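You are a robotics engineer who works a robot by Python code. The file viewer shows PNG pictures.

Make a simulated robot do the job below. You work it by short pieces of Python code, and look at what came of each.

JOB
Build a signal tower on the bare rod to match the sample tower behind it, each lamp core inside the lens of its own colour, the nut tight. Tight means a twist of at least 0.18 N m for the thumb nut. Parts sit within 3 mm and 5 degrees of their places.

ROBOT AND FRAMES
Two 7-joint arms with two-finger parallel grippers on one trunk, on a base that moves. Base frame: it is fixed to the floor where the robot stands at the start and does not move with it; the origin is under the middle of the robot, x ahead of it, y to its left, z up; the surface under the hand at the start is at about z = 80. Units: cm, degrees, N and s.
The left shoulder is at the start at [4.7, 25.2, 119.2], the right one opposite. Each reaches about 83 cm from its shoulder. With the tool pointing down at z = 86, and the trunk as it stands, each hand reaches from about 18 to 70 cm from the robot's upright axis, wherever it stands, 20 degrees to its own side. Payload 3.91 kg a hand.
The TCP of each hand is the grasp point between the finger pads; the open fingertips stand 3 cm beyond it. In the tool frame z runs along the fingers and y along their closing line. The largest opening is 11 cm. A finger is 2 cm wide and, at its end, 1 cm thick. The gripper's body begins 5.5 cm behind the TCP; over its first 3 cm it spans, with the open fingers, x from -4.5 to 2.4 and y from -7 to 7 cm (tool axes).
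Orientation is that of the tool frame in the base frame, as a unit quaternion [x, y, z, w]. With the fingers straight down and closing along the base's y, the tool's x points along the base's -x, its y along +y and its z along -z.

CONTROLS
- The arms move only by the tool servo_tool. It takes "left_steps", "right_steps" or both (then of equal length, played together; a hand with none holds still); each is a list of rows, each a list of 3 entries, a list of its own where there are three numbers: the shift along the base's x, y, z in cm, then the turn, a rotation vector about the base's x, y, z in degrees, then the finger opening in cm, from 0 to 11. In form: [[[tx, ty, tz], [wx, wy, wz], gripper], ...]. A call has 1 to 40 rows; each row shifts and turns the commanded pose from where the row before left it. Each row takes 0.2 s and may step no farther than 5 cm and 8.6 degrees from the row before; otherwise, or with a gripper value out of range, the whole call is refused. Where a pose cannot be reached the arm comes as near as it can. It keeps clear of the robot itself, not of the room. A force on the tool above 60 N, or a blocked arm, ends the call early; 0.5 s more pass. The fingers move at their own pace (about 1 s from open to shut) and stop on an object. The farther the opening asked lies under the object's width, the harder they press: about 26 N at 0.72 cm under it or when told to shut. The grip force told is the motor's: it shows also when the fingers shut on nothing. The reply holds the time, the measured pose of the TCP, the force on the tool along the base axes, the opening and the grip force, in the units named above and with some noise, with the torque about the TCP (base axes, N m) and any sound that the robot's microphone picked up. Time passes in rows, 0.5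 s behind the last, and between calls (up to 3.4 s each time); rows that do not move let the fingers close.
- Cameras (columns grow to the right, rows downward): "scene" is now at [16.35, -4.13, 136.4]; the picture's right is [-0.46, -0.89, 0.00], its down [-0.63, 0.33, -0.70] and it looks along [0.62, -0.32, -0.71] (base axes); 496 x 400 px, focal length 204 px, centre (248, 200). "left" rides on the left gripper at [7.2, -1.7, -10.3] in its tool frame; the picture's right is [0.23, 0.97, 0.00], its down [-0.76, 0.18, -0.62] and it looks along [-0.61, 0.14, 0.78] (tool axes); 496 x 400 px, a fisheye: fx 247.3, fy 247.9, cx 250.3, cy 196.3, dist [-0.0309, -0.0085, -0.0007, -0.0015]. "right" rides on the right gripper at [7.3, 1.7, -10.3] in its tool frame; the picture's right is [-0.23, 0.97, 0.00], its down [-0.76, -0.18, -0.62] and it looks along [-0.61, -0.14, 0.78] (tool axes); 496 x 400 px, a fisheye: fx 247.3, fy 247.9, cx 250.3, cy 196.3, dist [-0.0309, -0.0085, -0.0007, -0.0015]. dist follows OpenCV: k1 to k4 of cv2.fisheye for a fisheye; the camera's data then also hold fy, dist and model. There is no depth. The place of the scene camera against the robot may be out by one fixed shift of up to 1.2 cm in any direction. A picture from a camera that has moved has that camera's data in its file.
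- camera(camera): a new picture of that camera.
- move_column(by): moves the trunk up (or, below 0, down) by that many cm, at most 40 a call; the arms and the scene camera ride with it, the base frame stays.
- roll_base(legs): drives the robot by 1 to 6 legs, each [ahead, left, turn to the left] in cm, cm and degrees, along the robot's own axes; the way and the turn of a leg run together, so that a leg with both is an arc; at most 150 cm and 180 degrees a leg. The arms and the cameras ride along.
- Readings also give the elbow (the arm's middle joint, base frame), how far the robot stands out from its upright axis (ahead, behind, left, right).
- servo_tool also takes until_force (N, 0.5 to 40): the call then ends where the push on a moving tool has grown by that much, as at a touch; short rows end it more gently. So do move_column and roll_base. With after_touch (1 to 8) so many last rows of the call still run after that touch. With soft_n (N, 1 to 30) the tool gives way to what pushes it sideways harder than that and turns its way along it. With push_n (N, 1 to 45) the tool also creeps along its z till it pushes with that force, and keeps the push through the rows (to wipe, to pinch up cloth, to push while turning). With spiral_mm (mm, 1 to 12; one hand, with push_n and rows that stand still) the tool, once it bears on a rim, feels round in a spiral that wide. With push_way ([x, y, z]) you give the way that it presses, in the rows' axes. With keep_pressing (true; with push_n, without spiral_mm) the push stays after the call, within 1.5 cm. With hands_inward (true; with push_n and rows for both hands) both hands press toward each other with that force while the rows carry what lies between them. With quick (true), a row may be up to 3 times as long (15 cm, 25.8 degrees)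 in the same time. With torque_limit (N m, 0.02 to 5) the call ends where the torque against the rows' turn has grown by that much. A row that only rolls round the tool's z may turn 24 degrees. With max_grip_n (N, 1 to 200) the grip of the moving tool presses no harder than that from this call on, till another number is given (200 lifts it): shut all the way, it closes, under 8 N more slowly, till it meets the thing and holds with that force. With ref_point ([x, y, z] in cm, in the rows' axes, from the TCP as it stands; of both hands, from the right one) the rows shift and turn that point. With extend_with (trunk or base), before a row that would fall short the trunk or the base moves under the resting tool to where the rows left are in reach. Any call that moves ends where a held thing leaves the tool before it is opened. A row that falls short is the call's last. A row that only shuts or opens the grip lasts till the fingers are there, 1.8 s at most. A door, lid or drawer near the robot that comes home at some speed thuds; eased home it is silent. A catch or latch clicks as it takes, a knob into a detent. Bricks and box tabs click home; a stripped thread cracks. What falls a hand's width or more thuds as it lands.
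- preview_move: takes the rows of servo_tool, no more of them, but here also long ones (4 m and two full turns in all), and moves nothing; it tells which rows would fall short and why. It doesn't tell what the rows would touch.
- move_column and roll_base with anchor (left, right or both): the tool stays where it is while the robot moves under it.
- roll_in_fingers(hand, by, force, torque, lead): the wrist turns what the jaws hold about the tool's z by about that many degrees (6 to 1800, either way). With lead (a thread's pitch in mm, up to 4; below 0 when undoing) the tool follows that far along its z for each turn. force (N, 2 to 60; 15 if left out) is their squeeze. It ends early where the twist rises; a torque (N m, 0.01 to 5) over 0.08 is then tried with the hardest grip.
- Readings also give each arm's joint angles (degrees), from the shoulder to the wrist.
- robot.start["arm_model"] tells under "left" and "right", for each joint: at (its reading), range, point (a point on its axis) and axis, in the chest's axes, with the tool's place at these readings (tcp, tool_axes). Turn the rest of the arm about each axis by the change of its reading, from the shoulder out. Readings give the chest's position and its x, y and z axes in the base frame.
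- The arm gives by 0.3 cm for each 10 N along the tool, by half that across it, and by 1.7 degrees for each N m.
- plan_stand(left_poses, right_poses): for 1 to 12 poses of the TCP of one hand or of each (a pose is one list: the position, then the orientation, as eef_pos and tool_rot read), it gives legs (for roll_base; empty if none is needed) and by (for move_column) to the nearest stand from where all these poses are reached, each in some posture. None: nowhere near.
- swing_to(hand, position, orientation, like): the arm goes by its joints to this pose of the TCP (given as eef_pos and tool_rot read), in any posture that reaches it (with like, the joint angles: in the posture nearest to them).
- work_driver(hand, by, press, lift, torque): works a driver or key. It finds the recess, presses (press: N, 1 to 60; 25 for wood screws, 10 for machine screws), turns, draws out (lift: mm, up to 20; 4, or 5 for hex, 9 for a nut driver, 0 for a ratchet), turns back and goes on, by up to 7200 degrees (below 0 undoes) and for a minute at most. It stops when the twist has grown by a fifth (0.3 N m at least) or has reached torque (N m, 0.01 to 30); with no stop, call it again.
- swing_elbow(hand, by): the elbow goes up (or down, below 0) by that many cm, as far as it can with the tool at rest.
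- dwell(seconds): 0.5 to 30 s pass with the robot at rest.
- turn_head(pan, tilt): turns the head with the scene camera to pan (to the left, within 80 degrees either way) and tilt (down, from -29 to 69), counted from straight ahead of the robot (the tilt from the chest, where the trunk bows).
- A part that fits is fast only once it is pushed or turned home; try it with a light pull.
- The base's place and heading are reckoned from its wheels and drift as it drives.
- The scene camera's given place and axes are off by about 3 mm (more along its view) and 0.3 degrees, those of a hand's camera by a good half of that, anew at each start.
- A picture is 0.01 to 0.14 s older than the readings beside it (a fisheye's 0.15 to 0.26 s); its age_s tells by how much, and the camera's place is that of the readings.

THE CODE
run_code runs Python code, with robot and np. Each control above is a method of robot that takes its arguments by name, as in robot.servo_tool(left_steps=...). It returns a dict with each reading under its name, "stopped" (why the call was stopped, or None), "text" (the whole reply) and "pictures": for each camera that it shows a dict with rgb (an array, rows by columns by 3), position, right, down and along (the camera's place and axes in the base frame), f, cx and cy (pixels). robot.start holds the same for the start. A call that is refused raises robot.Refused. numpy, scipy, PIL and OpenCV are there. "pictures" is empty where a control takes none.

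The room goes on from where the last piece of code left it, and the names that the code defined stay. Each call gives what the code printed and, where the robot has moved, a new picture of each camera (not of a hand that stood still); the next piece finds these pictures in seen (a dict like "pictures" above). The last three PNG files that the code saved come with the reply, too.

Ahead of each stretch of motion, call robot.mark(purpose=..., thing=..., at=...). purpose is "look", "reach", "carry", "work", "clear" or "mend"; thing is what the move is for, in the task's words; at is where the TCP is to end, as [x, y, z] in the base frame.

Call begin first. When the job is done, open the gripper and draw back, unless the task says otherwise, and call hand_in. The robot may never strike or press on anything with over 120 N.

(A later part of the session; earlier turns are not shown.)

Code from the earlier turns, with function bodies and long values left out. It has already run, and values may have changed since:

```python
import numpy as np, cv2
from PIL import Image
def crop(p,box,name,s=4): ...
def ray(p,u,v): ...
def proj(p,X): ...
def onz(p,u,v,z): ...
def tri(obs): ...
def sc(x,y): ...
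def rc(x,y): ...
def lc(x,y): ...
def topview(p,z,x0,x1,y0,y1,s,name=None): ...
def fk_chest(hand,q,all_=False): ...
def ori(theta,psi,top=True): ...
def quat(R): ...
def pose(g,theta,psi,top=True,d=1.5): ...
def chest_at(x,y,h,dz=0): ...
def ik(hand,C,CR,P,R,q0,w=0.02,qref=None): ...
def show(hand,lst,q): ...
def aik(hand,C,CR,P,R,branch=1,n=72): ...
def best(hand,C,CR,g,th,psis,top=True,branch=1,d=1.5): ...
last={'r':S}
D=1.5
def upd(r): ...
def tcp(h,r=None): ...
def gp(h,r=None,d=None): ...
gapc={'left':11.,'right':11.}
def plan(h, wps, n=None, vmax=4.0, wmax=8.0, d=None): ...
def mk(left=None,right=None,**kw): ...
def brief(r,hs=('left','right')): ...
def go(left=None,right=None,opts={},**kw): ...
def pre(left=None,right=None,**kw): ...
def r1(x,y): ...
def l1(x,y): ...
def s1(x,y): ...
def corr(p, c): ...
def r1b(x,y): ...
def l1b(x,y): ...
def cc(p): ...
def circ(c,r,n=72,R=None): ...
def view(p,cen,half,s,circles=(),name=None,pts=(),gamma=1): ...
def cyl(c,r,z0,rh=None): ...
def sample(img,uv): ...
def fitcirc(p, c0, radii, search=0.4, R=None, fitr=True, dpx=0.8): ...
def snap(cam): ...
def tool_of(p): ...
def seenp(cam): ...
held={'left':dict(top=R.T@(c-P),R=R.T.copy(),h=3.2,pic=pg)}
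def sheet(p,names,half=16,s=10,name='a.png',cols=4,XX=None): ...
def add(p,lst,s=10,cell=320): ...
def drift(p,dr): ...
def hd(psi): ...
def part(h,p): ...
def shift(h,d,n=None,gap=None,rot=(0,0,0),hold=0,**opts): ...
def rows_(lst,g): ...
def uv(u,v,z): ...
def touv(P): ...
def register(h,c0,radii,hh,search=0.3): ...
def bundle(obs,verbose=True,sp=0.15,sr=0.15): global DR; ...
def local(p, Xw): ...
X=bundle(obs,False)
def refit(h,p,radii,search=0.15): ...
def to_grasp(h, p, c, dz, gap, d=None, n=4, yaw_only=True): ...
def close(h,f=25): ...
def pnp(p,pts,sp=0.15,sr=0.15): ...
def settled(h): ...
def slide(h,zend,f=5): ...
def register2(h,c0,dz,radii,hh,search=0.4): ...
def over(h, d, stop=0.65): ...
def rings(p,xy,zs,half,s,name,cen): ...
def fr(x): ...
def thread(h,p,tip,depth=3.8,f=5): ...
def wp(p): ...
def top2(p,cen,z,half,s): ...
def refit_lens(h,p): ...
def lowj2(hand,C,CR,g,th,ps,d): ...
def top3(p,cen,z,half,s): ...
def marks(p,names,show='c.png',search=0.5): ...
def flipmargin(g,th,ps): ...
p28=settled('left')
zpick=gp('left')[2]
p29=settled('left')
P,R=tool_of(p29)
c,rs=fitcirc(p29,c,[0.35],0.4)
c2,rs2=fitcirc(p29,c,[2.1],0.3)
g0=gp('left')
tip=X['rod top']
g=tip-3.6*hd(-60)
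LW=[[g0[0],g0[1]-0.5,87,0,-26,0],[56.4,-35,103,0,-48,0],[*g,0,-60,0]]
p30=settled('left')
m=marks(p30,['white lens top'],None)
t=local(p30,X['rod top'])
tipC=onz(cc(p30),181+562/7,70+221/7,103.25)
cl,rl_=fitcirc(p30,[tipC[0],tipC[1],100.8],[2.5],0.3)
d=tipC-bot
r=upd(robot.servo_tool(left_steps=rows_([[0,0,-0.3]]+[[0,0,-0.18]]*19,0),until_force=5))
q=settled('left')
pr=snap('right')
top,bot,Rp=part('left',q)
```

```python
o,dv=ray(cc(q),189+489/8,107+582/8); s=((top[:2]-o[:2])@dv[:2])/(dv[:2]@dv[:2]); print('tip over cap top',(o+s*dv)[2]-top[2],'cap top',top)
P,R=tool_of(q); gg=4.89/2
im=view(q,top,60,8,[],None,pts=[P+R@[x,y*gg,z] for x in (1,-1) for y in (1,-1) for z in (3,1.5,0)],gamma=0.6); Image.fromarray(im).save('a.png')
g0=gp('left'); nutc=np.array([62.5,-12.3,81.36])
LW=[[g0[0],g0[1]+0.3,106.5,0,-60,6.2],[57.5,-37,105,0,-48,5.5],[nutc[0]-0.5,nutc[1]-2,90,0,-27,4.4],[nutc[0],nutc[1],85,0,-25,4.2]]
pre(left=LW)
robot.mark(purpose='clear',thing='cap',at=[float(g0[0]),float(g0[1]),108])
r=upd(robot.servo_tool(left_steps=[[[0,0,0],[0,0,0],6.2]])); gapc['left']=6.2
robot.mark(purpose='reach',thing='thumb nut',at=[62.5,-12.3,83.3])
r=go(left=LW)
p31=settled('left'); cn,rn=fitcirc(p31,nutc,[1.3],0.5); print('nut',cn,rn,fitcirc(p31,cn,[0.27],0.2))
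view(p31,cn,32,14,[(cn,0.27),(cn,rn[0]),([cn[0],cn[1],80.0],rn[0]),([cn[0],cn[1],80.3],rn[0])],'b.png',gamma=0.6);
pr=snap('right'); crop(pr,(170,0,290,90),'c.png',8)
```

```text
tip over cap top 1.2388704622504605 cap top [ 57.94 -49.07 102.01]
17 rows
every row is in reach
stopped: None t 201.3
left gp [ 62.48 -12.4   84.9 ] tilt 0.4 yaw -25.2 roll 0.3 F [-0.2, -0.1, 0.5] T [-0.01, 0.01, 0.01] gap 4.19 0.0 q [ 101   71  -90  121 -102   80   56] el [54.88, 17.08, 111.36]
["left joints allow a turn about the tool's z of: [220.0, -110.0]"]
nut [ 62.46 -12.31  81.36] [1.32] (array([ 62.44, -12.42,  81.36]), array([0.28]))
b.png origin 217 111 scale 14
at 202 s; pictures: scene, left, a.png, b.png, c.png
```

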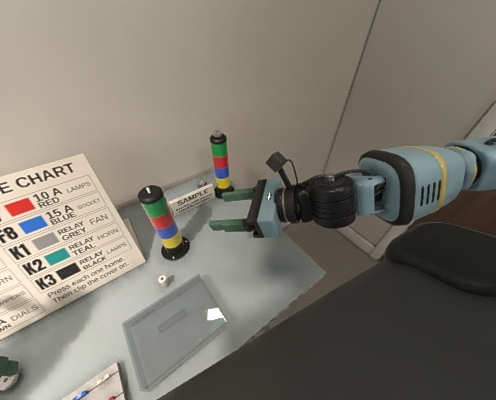

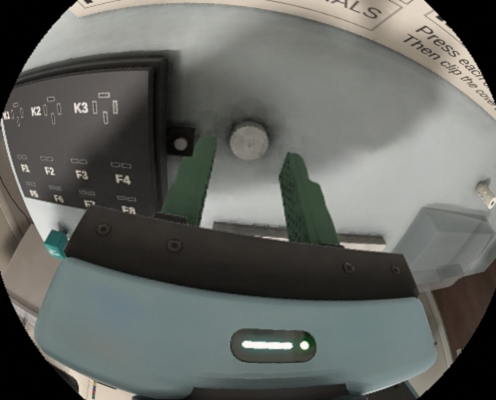

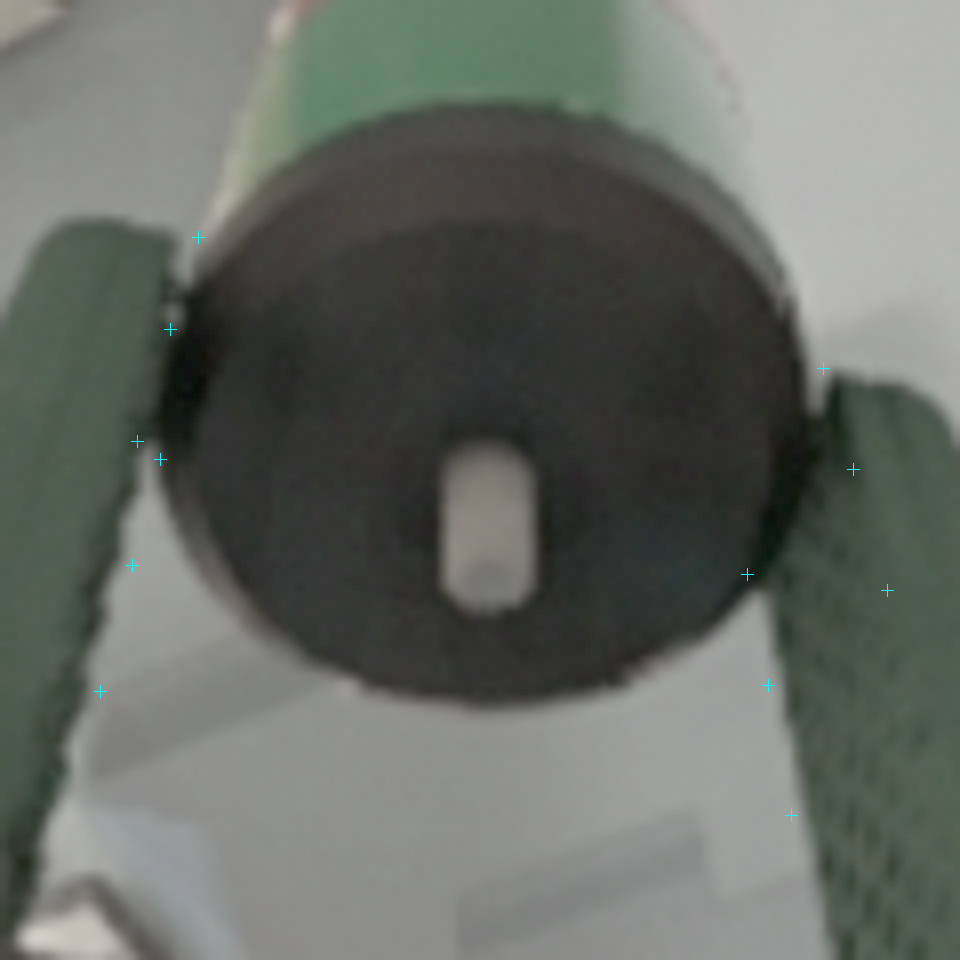

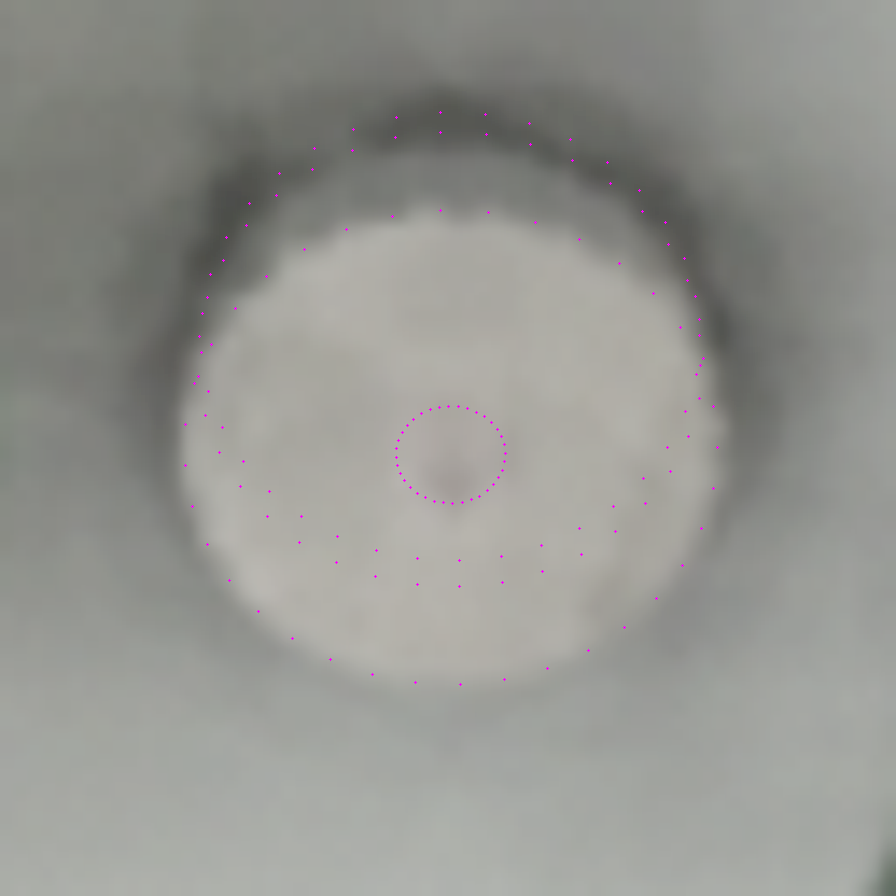

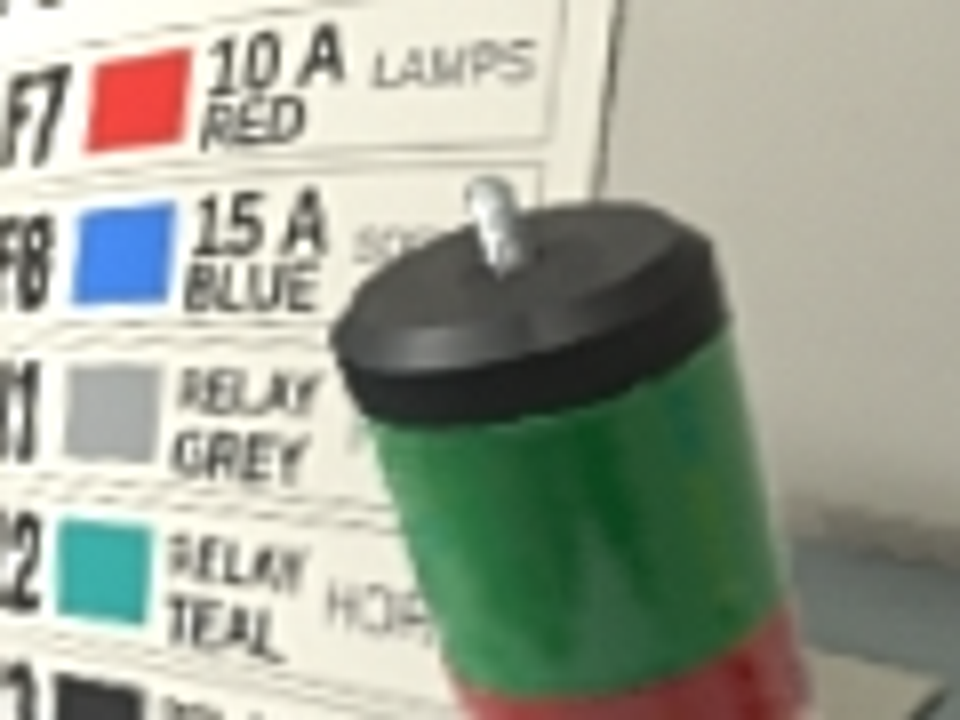

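```python
P,R=tool_of(p31); cn2=onz(cc(p31),*proj(cc(p31),cn),81.32)
d=np.r_[cn2[:2],80.4]-(P+3*R[:,2]); print(d,R[:,2])
r=upd(robot.servo_tool(left_steps=rows_([[d[0],d[1],-0.5]]+[[0,0,(d[2]+0.5)*k] for k in (0.35,0.3,0.22,0.13)],3.8),until_force=4)); gapc['left']=3.8; brief(r,['left'])
p32=settled('left'); P,R=tool_of(p32); c,rs=fitcirc(p32,cn2,[1.3],0.3); print(c,rs,'in tool',R.T@(c-P))
print('two views',tri([(cc(p31),*proj(cc(p31),cn)),(cc(p32),*proj(cc(p32),c)),(cc(p28),*proj(cc(p28),[62.56,-12.2,81.36]))]))
view(p32,c,40,11,[(c,0.27),(c,rs[0]),([c[0],c[1],80.5],rs[0])],'b.png',gamma=0.6);
```

```text
[ 0.02  0.04 -3.01] [ 0. -0. -1.]
stopped: None t 203.4
left gp [ 62.49 -12.2   81.91] tilt 0.3 yaw -25.2 roll 0.3 F [-0.8, -1.2, -0.1] T [-0.03, 0.02, -0.02] gap 3.81 0.0 q [  97   70  -91  119 -105   76   55] el [54.48, 16.57, 110.33]
["left joints allow a turn about the tool's z of: [230.0, -110.0]"]
[ 62.57 -12.28  81.32] [1.34] in tool [ 0.05 -0.    1.95]
two views (array([ 62.59, -12.3 ,  81.48]), [array([-0.5, -0.7]), array([0.3, 1.1]), array([ 0.3, -0.2])])
b.png origin 209 126 scale 11
at 204 s; pictures: scene, left, b.png
```

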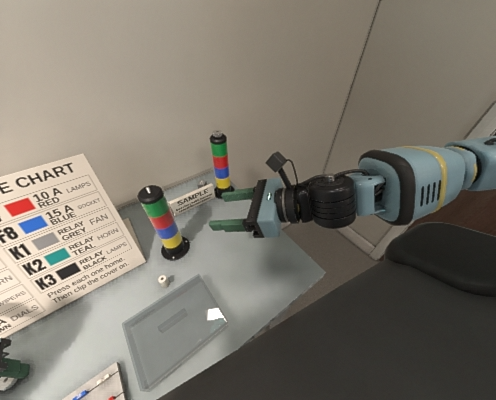

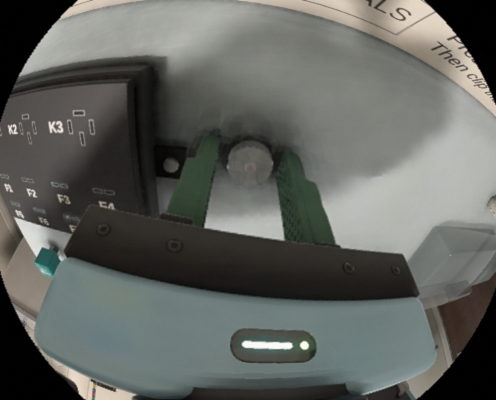

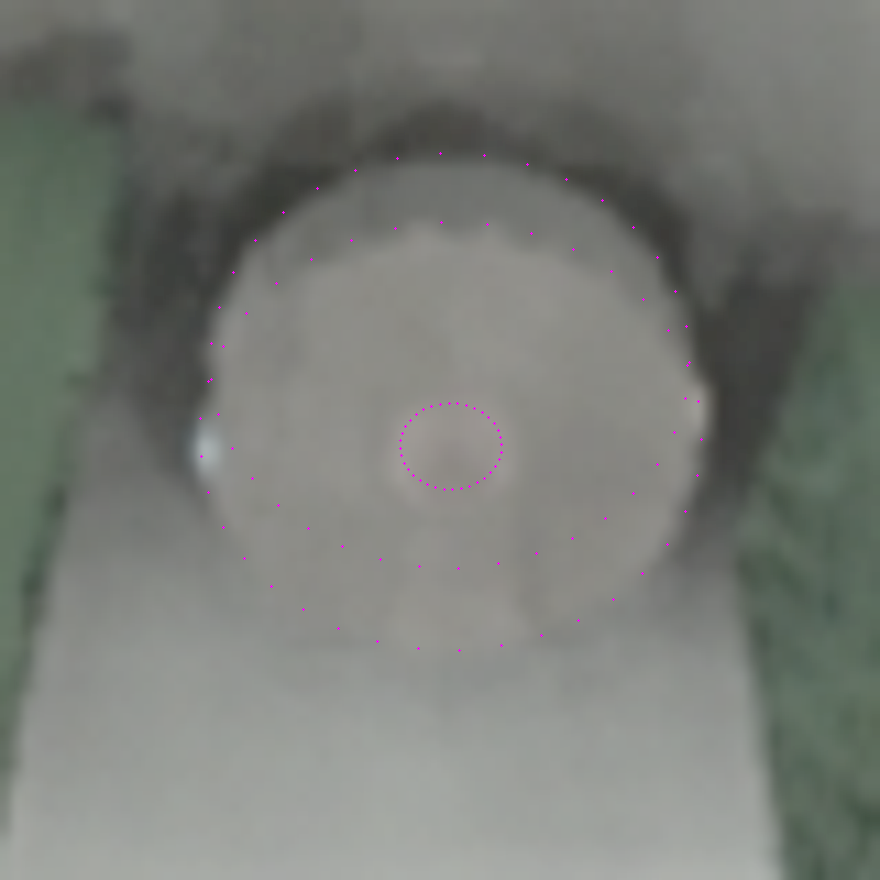

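```python
close('left'); zpick=gp('left')[2]
c=register2('left',c,0,[1.32],1.32,0.25)
robot.mark(purpose='carry',thing='thumb nut',at=[57.9,-49.2,106.6])
g0=gp('left'); tip=np.array([57.92,-49.17,103.25])
LW=[[g0[0],g0[1]-0.3,87,0,-22,0],[58,-34,105,0,15,0],[tip[0],tip[1],108.6,0,45,0]]
st,_=mk(left=LW); rows=st['left_steps']+[[[0,0,-3.5],[0,0,0],0]]+[[[0,0,0],[0,0,-60],0]]*5
tx=robot.preview_move(left_steps=rows)['text']; print(len(st['left_steps']),tx)
if tx.startswith('every') and 2.3<last['r']['left_finger_gap']<2.8:
    r=go(left=LW)
    p33=settled('left'); pr=snap('right'); top,bot,Rp=part('left',p33); print(top,bot,Rp[:,2]); print(fitcirc(p33,top,[1.32],0.15))
    view(p33,(tip+top)/2,60,8,[(tip,0.22),(top,1.32),(top-[0,0,0.8],1.32),([tip[0],tip[1],102.0],2.1),([tip[0],tip[1],102.0],0.35)],'a.png',gamma=0.6);
    view(p33,tip,16,25,[(tip,0.22),([tip[0],tip[1],102.0],0.35)],'b.png',gamma=0.7);
```

```text
stopped: None t 204.6
left gp [ 62.49 -12.21  81.92] tilt 0.3 yaw -25.2 roll 0.3 F [1.0, 0.2, -0.5] T [0.02, 0.01, 0.02] gap 2.46 26.2 q [  97   70  -91  119 -105   76   55] el [54.48, 16.57, 110.33]
["left joints allow a turn about the tool's z of: [230.0, -110.0]"]
top [ 63.01 -12.35  81.32] [1.24] in tool [ 0.49 -0.14  1.94]
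15 every row is in reach
stopped: None t 208.3
left gp [ 57.86 -49.26 108.54] tilt 0.4 yaw 44.9 roll -0.2 F [0.0, -1.1, -0.3] T [0.02, 0.01, 0.0] gap 2.46 25.8 q [128   4 -82  65 -82 103 137] el [56.29, -19.25, 122.22]
["left joints allow a turn about the tool's z of: [310.0, -30.0]"]
[ 58.06 -48.67 108.12] [ 58.05 -48.67 106.8 ] [0.01 0.   1.  ]
(array([ 58.05, -48.68, 108.12]), array([1.27]))
a.png origin 190 84 scale 8
b.png origin 235 117 scale 25
at 209 s; pictures: scene, left, a.png, b.png
```

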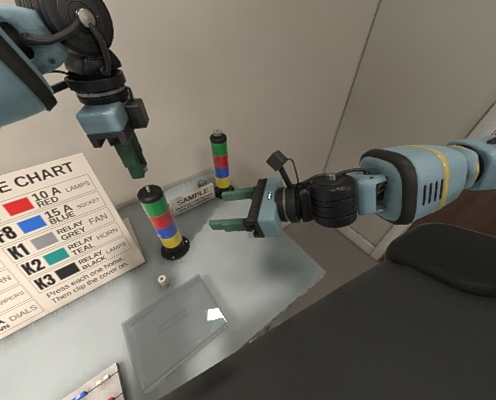

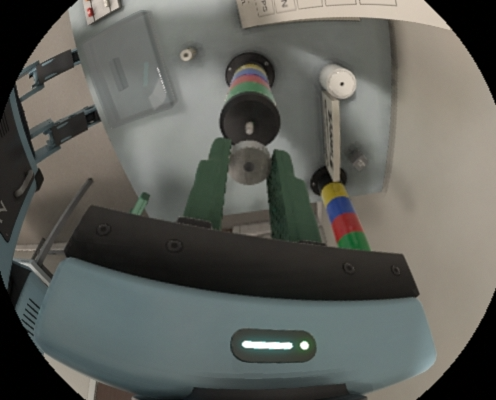

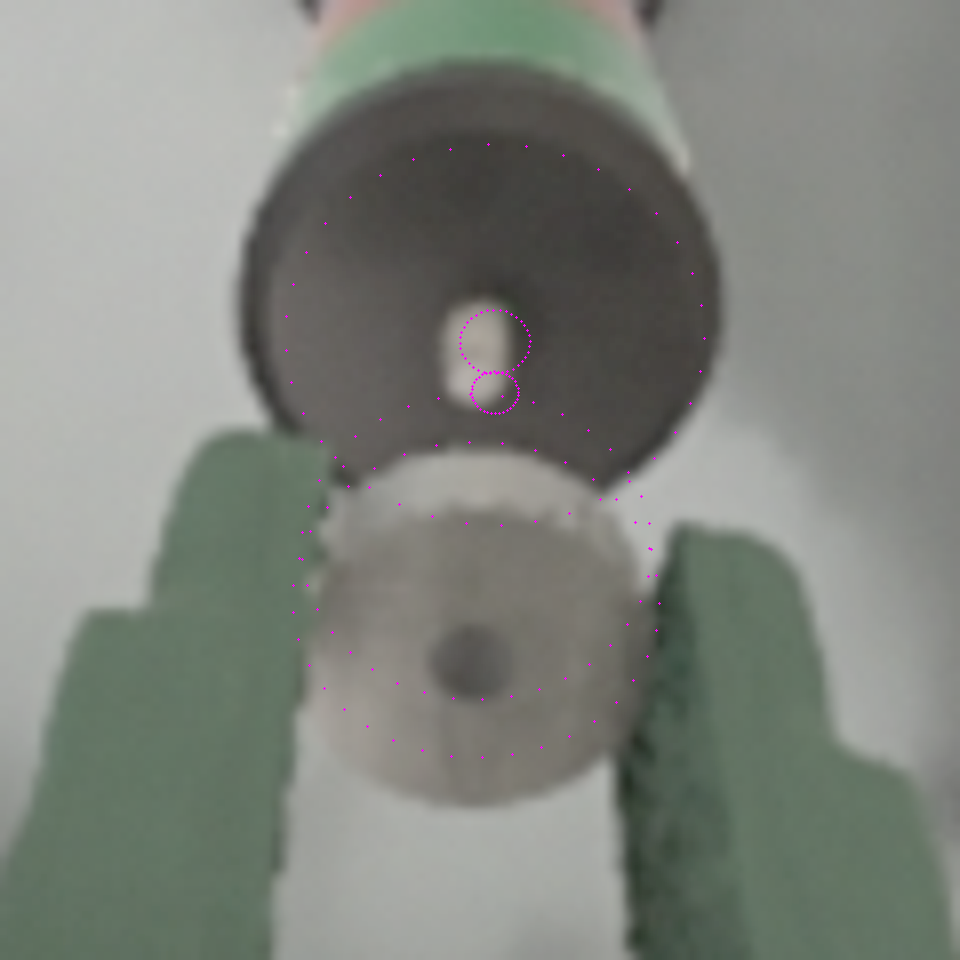

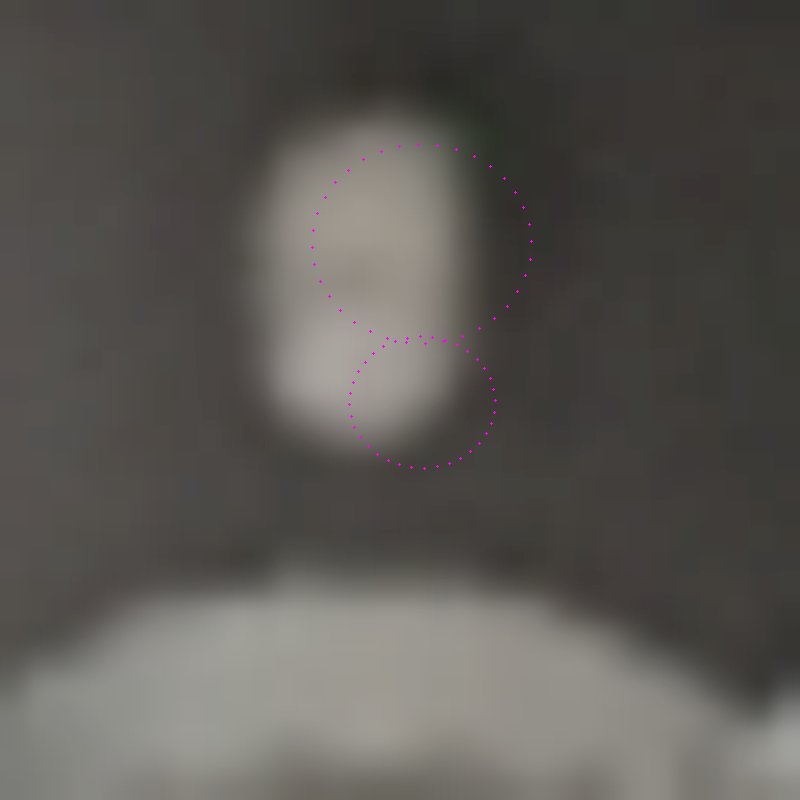

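```python
P,R=tool_of(p33); ztop=(P+1.94*R[:,2])[2]
h0=onz(cc(p33),190+472/8,84+662/8,ztop); hN,rN=fitcirc(p33,h0,[0.3],0.1); hO,rO=fitcirc(p33,h0,[1.31],0.08,fitr=False); print(hN,rN,hO,R.T@(hN-P),R.T@(hO-P))
held['left']['top']=R.T@((hN+hO)/2-P); top,bot,Rp=part('left',p33)
tipN=onz(cc(p33),235+358/25,117+378/25,103.25); cC,rC=fitcirc(p33,[tipN[0],tipN[1],101.5],[2.5],0.25); cD,rD=fitcirc(p33,[tipN[0],tipN[1],102.0],[2.1],0.15); print(tipN,cC,rC,cD,rD,'bottom',bot)
view(p33,(tipN+top)/2,60,8,[(tipN,0.22),(top,1.31),(top,0.3),(top-[0,0,0.8],1.31),([tipN[0],tipN[1],102.0],2.1),([tipN[0],tipN[1],102.0],0.3),([tipN[0],tipN[1],100.8],2.5)],'a.png',gamma=0.6);
```

```text
[ 57.77 -49.06 108.13] [0.31] [ 57.81 -49.08 108.13] [ 0.01 -0.06  1.94] [ 0.02 -0.02  1.94]
[ 57.8  -49.   103.25] [ 57.91 -48.9  101.5 ] [2.52] [ 58.2  -49.01 102.  ] [2.18] bottom [ 57.77 -49.07 106.81]
a.png origin 189 87 scale 8
at 209 s; pictures: a.png
```

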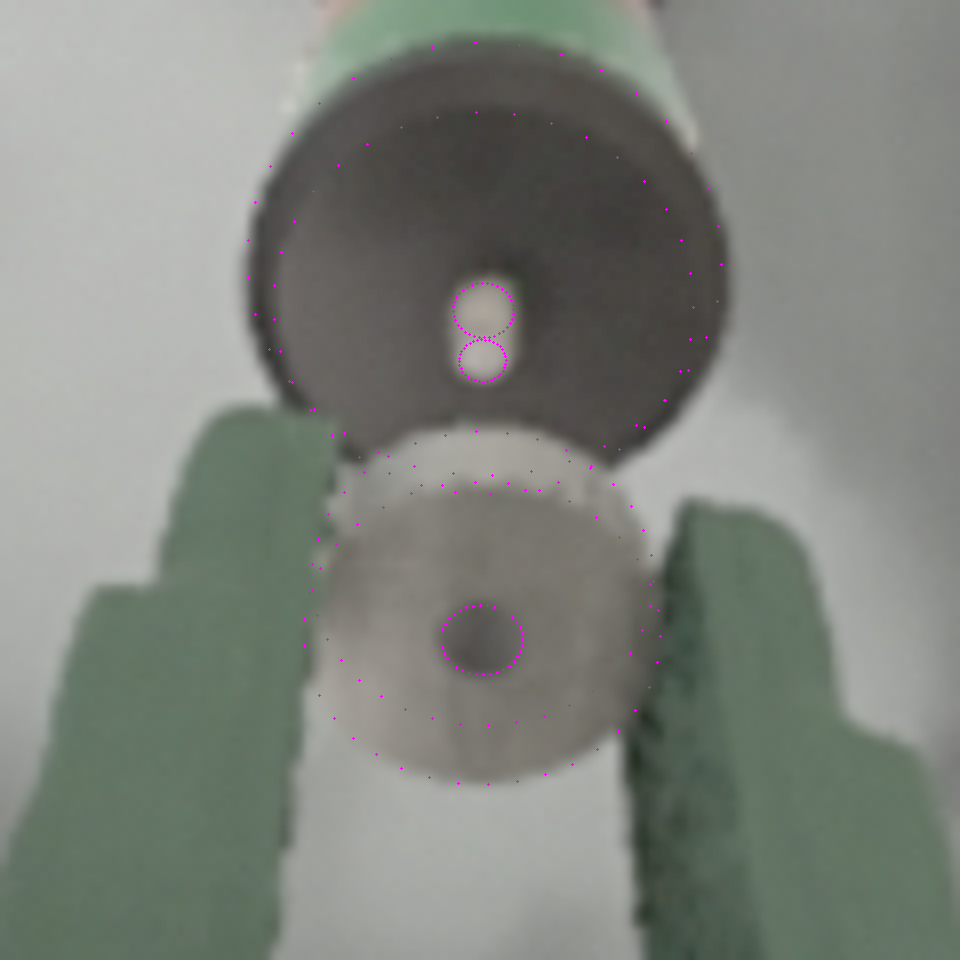

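```python
tipN=np.array([57.83,-48.98,103.25]); d=tipN-bot
r=upd(robot.servo_tool(left_steps=rows_([[d[0],d[1],-0.7],[0,0,-1.1],[0,0,-0.9],[0,0,d[2]+0.35+2.7]],0))); brief(r,['left'])
p34=settled('left'); pr34=snap('right'); print(part('left',p34)[1]-tipN)
crop(pr34,(205,0,265,45),'c.png',18)
ps=snap('scene'); crop(ps,(125,160,175,210),'a.png',16)
```

```text
stopped: None t 210.2
left gp [ 58.03 -49.24 105.29] tilt 0.3 yaw 44.8 roll -0.1 F [0.4, -0.3, -0.7] T [0.01, 0.03, 0.0] gap 2.46 26.3 q [123   6 -84  68 -85  99 138] el [56.66, -18.72, 120.57]
["left joints allow a turn about the tool's z of: [310.0, -30.0]"]
[ 0.13 -0.09  0.32]
at 211 s; pictures: scene, left, c.png, a.png
```

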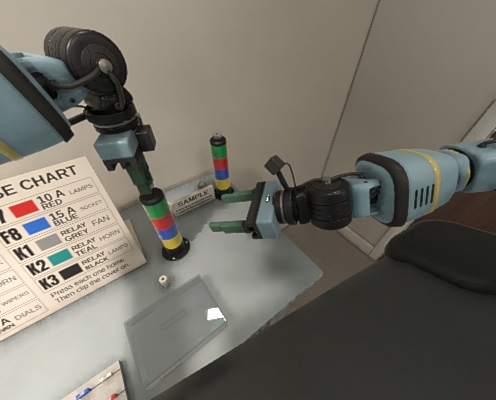

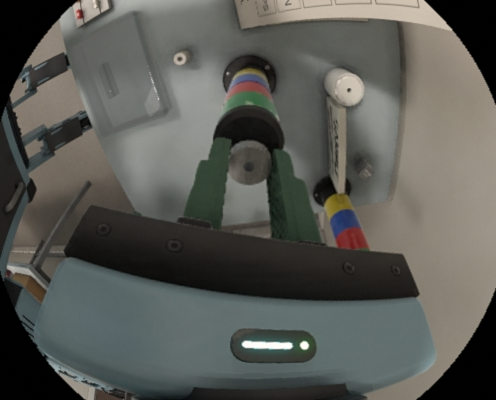

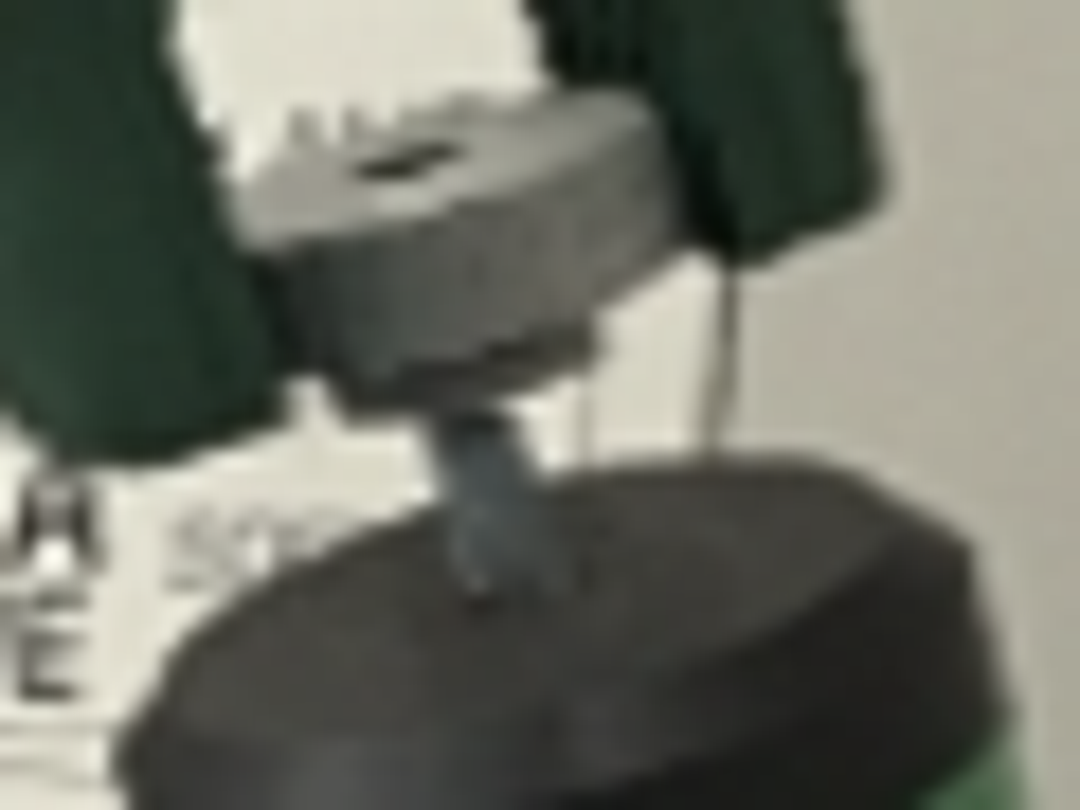

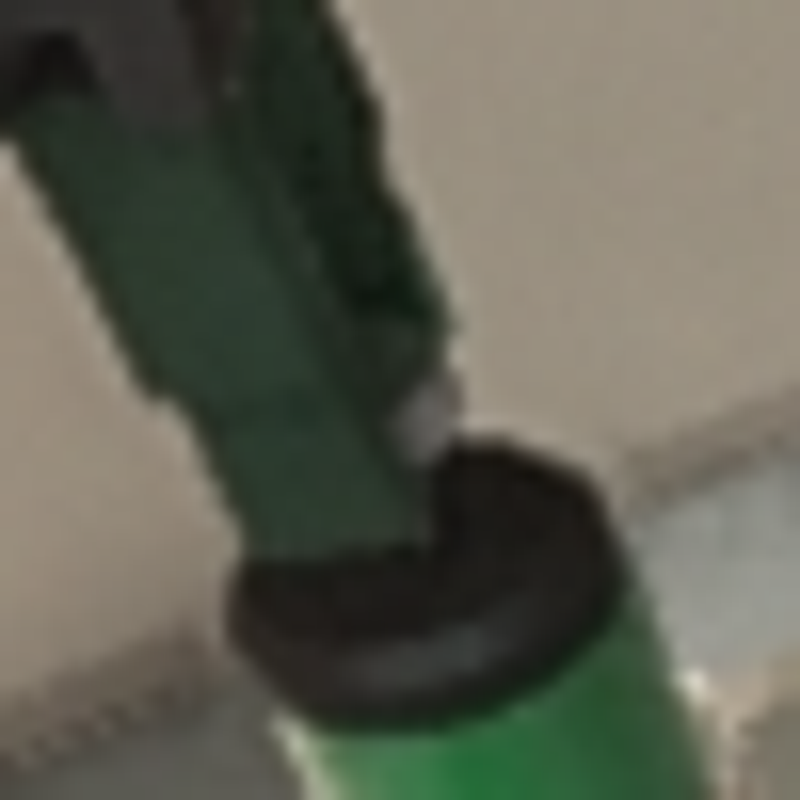

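```python
def bearing(p,x,y):
    o,d=ray(cc(p),205+x/18,y/18); return np.arctan2(d[1],d[0]),o
b_rod=np.mean([bearing(pr34,516,585)[0],bearing(pr34,472,425)[0],bearing(pr34,492,500)[0]]); o=bearing(pr34,0,0)[1]
dist=np.linalg.norm(tipN[:2]-o[:2]); print('bearing',np.degrees(b_rod),dist,[round((bearing(pr34,*a)[0]-b_rod)*dist,3) for a in [(516,585),(472,425),(412,162),(469,368)]])
top,bot,Rp=part('left',p34)
view(p34,top,55,9,[(top,1.31),(top,0.3),([bot[0],bot[1],102.0],2.1),([bot[0],bot[1],100.8],2.5),([bot[0],bot[1],96.6],2.5)],'a.png',gamma=0.55);
print(bot,fitcirc(p34,[bot[0],bot[1],100.8],[2.5],0.2,fitr=False))
```

```text
bearing 24.019619450322093 24.737111086673007 [np.float64(0.012), np.float64(-0.014), np.float64(-0.124), np.float64(-0.089)]
a.png origin 194 112 scale 9
[ 57.96 -49.07 103.57] (array([ 57.9 , -49.03, 100.8 ]), array([2.5]))
at 211 s; pictures: a.png
```

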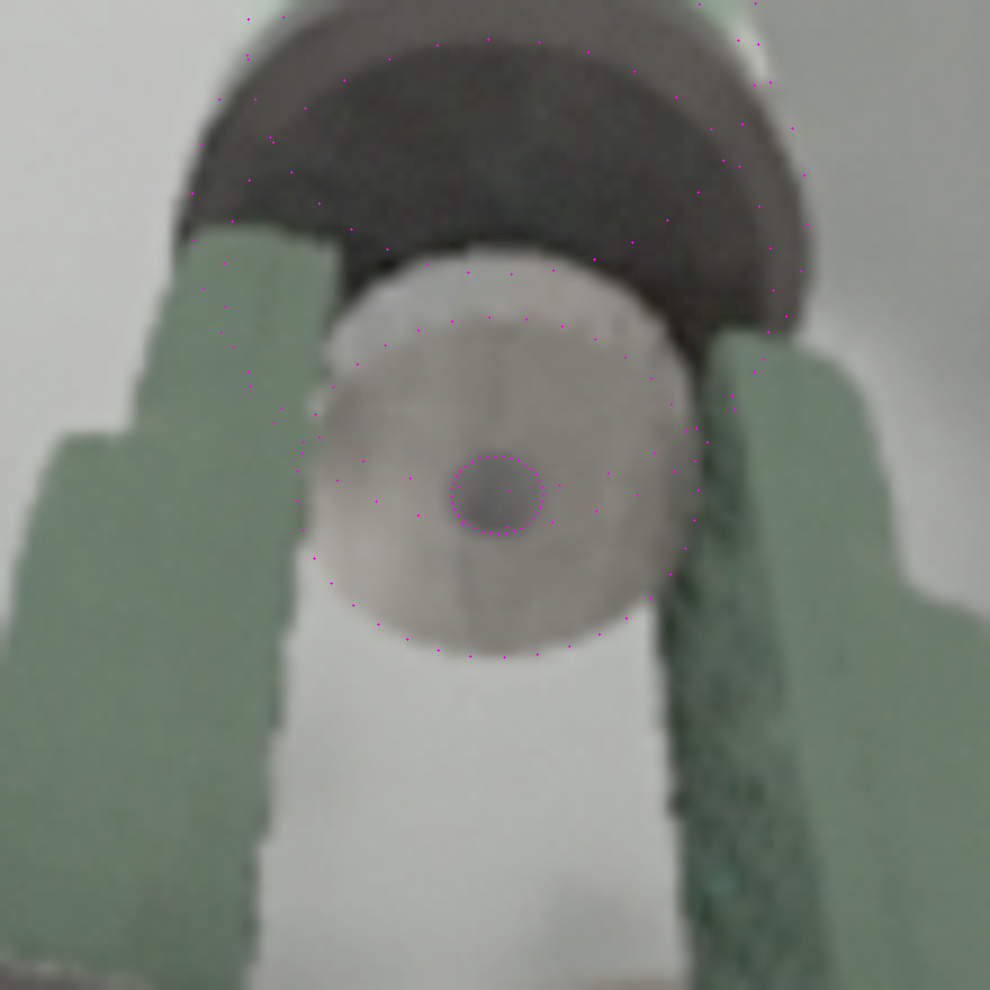

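```python
r=upd(robot.servo_tool(left_steps=rows_([[-0.05,0.065,0]]+[[0,0,-0.1]]*10,0),until_force=3)); brief(r,['left'])
r=upd(robot.dwell(seconds=0.6)); brief(r,['left']); p35=snap('left'); pr35=snap('right'); print(part('left',p35)[1]-tipN)
crop(pr35,(205,0,265,45),'c.png',18)
```

```text
stopped: None t 213.3
left gp [ 57.99 -49.08 104.37] tilt 0.3 yaw 44.8 roll -0.1 F [0.7, -0.4, -2.2] T [-0.05, -0.05, -0.02] gap 2.46 25.9 q [122   6 -84  69 -85  98 138] el [56.93, -18.32, 120.3]
["left joints allow a turn about the tool's z of: [310.0, -30.0]"]
stopped: None t 213.9
left gp [ 57.99 -49.08 104.37] tilt 0.3 yaw 44.8 roll -0.1 F [0.4, 0.3, -2.4] T [-0.04, -0.05, 0.01] gap 2.46 26.0 q [122   6 -84  69 -85  98 138] el [56.93, -18.32, 120.3]
[-0.09  0.04 -0.8 ]
at 214 s; pictures: scene, left, c.png
```

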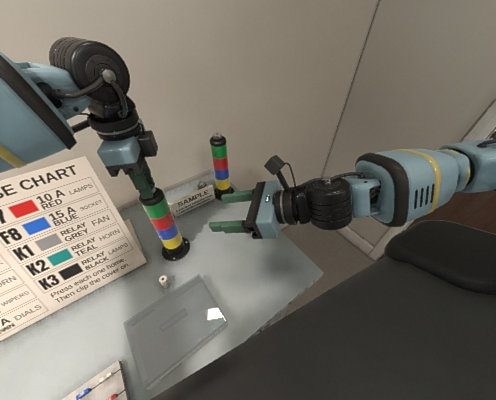

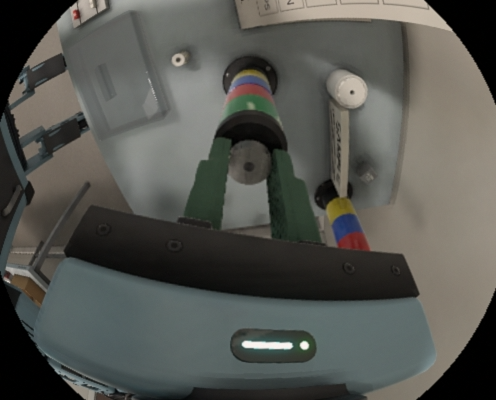

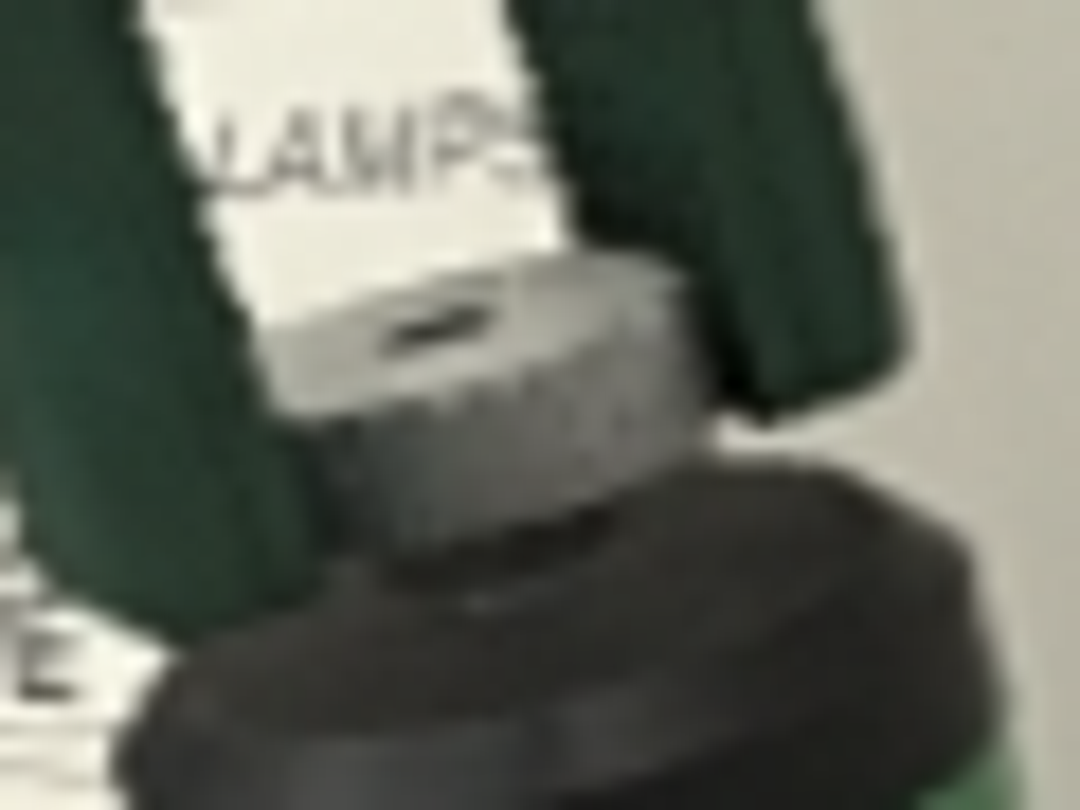

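```python
robot.mark(purpose='work',thing='thumb nut',at=[58.0,-49.1,105.3])
zt=tcp('left')[1][:,2]
rows=[[[0,0,0],[float(a) for a in zt*k],0.0] for k in [10]+[20]*14+[10]]
r=upd(robot.servo_tool(left_steps=rows,push_n=3,torque_limit=0.15)); brief(r,['left'])
r=upd(robot.dwell(seconds=0.6)); brief(r,['left']); p36=snap('left'); pr36=snap('right'); print(part('left',p36)[1]-tipN)
crop(pr36,(205,0,265,45),'c.png',18)
```

```text
stopped: None t 217.9
left gp [ 57.83 -48.99 104.08] tilt 0.4 yaw 105.1 roll -0.4 F [-1.8, -2.3, 1.9] T [-0.02, -0.02, 0.01] gap 2.46 26.1 q [ 120    6  -80   69  -89  101 -161] el [56.93, -18.85, 119.02]
["left joints allow a turn about the tool's z of: [10.0, -330.0]"]
stopped: None t 218.5
left gp [ 57.83 -48.99 104.08] tilt 0.4 yaw 104.8 roll -0.4 F [-1.8, -2.3, 2.4] T [0.04, 0.0, -0.01] gap 2.46 25.5 q [ 120    6  -80   69  -89  101 -162] el [56.93, -18.85, 119.02]
[-0.01 -0.08 -0.93]
at 219 s; pictures: scene, left, c.png
```

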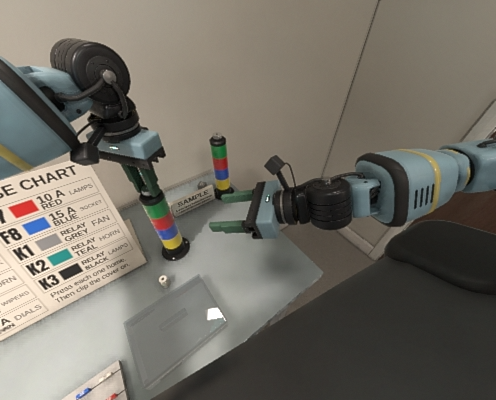

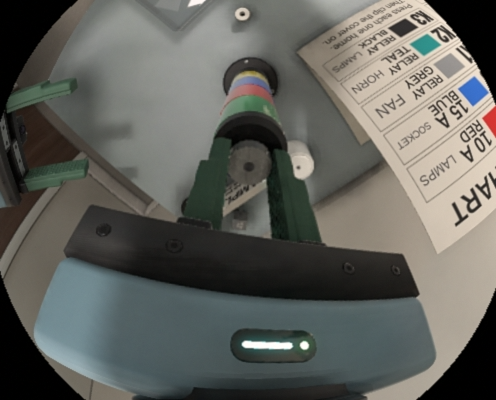

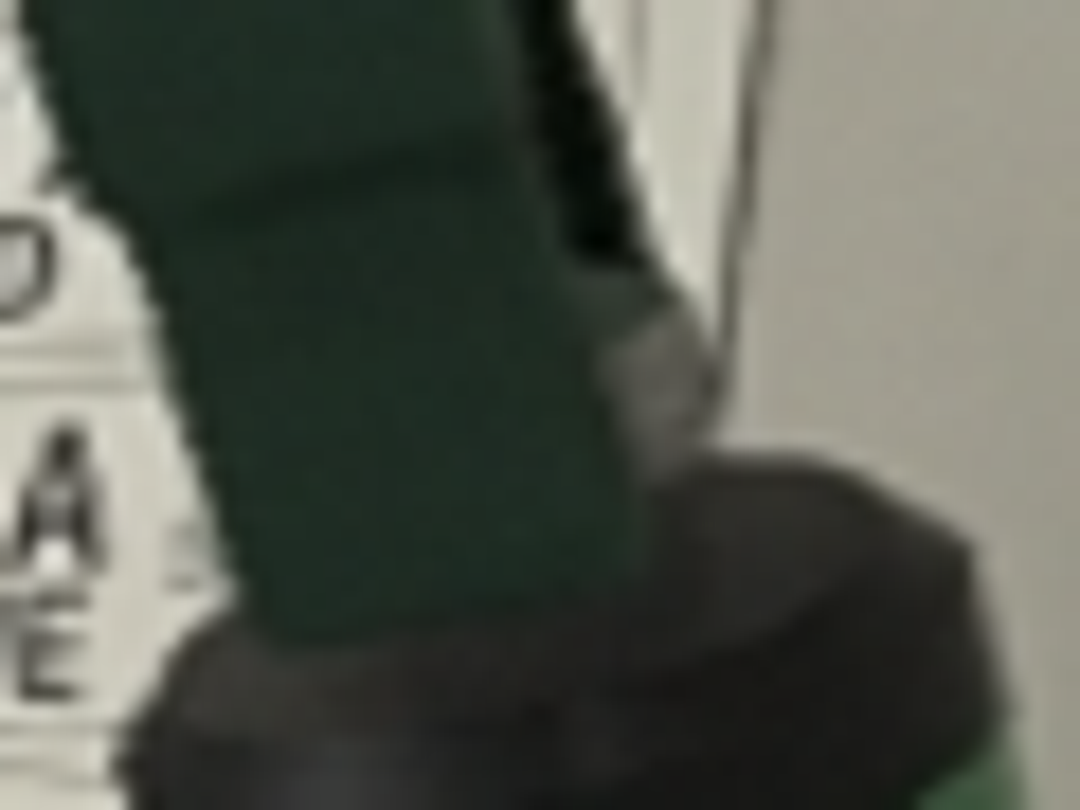

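```python
r=upd(robot.roll_in_fingers(hand='left',by=1800,force=15,torque=0.26,lead=1.0)); brief(r,['left'])
p37=settled('left'); pr37=snap('right'); crop(pr37,(205,0,265,45),'c.png',18); crop(p37,(200,110,300,200),'a.png',10)
```

```text
stopped: None t 283.1
left gp [ 57.9  -49.1  103.97] tilt 0.6 yaw 114.7 roll 0.1 F [-0.6, 0.1, -0.2] T [-0.01, 0.03, 0.02] gap 3.94 0.0 q [ 119    5  -80   69  -90  102 -152] el [56.75, -19.13, 118.5]
['fingers rolled: 1070.0', 'strokes: 7']
at 284 s; pictures: scene, left, c.png, a.png
```

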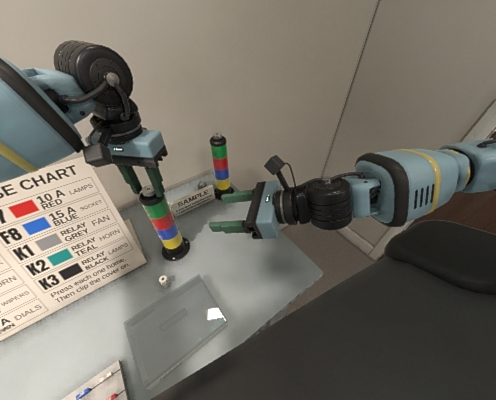

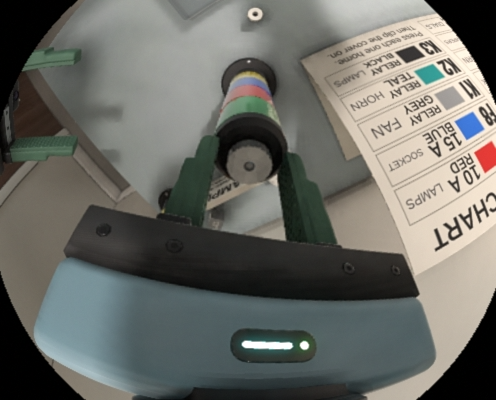

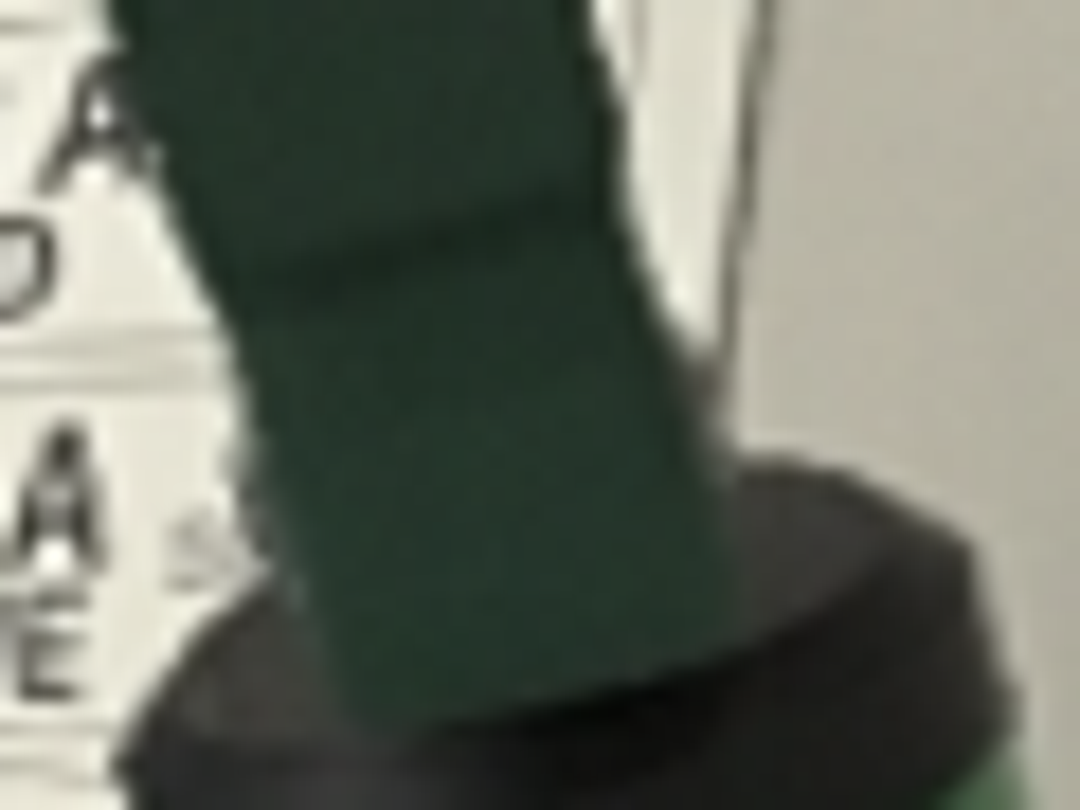

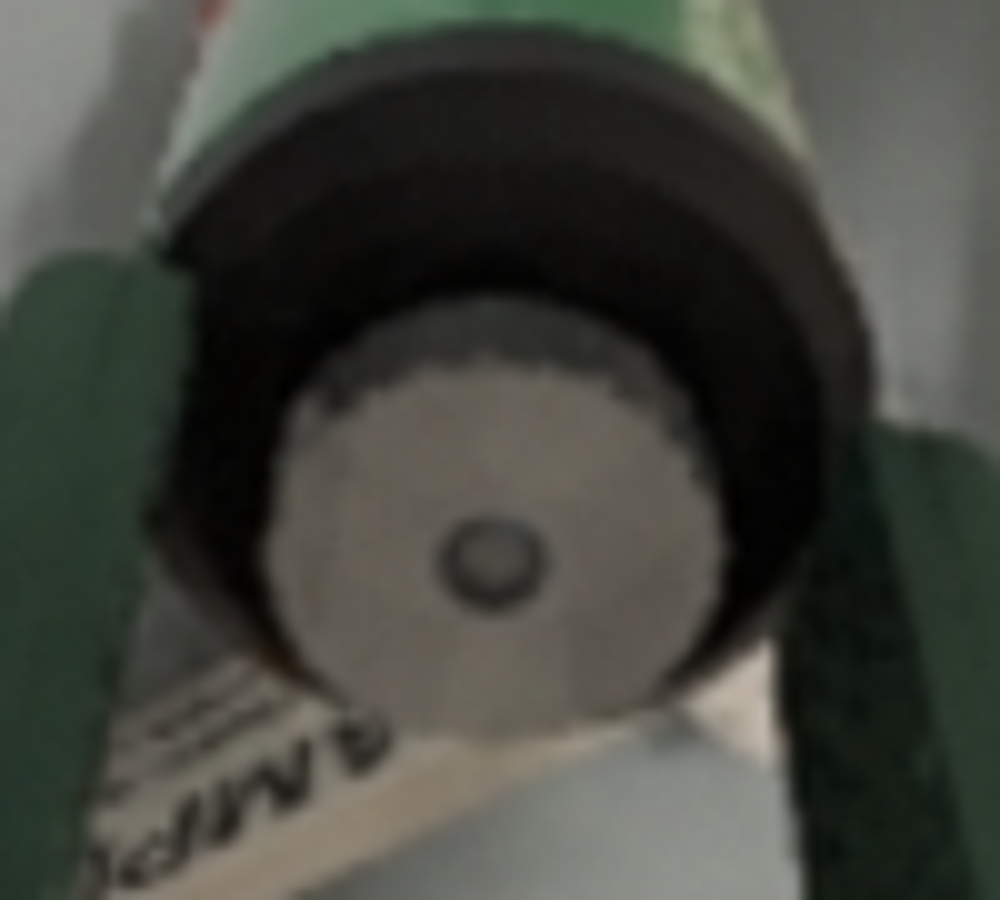

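```python
r=upd(robot.roll_in_fingers(hand='left',by=900,force=15,torque=0.26,lead=1.0)); brief(r,['left']); print(r['text'])
p38=settled('left'); pr38=snap('right'); crop(pr38,(205,0,265,45),'c.png',18); crop(p38,(200,110,300,200),'a.png',10)
```

```text
stopped: None t 346.1
left gp [ 57.92 -49.15 103.84] tilt 0.2 yaw 114.8 roll -0.1 F [-0.2, 0.4, 0.2] T [-0.02, 0.03, 0.02] gap 3.87 0.1 q [ 119    6  -80   69  -90  101 -152] el [56.94, -18.81, 118.43]
['fingers rolled: 900.0', 'strokes: 6']
t: 346.1
left_eef_pos: [57.93, -49.15, 105.34]
left_tool_rot: [0.539, 0.842, 0.0, -0.002]
left_contact_force: [-0.2, 0.4, 0.2]
left_mean force: [-0.31, -0.26, -0.04]
left_torque: [-0.02, 0.03, 0.02]
left_finger_gap: 3.87
left_grasp_force: 0.1
left_joint angles: [118.8, 5.6, -79.9, 68.9, -89.9, 101.3, -151.7]
left_elbow: [56.94, -18.81, 118.43]
right_eef_pos: [41.51, -55.3, 100.54]
right_tool_rot: [0.807, 0.144, 0.564, -0.099]
right_contact_force: [-0.5, 0.4, -0.2]
right_mean force: [-0.17, -0.25, -0.02]
right_torque: [0.03, 0.01, 0.01]
right_finger_gap: 6.9
right_grasp_force: 0.1
right_joint angles: [-65.6, 112.1, 71.2, 139.1, 7.7, -23.2, -106.4]
right_elbow: [1.02, -79.67, 114.77]
trunk travel left (down, up): [-41.8, 9.6]
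robot x, y, heading: [9.77, -21.89, -29.7]
stands out: [60.5, 28.3, 32.7, 61.6]
chest position: [13.78, -23.59, 116.4]
chest axes: [[0.7861, -0.4522, -0.4213], [0.4986, 0.8668, 0.0], [0.3652, -0.2101, 0.9069]]
head pan, tilt: [-27.5, 45.3]
fingers rolled: 900.0
strokes: 6
at 347 s; pictures: scene, c.png, a.png
```

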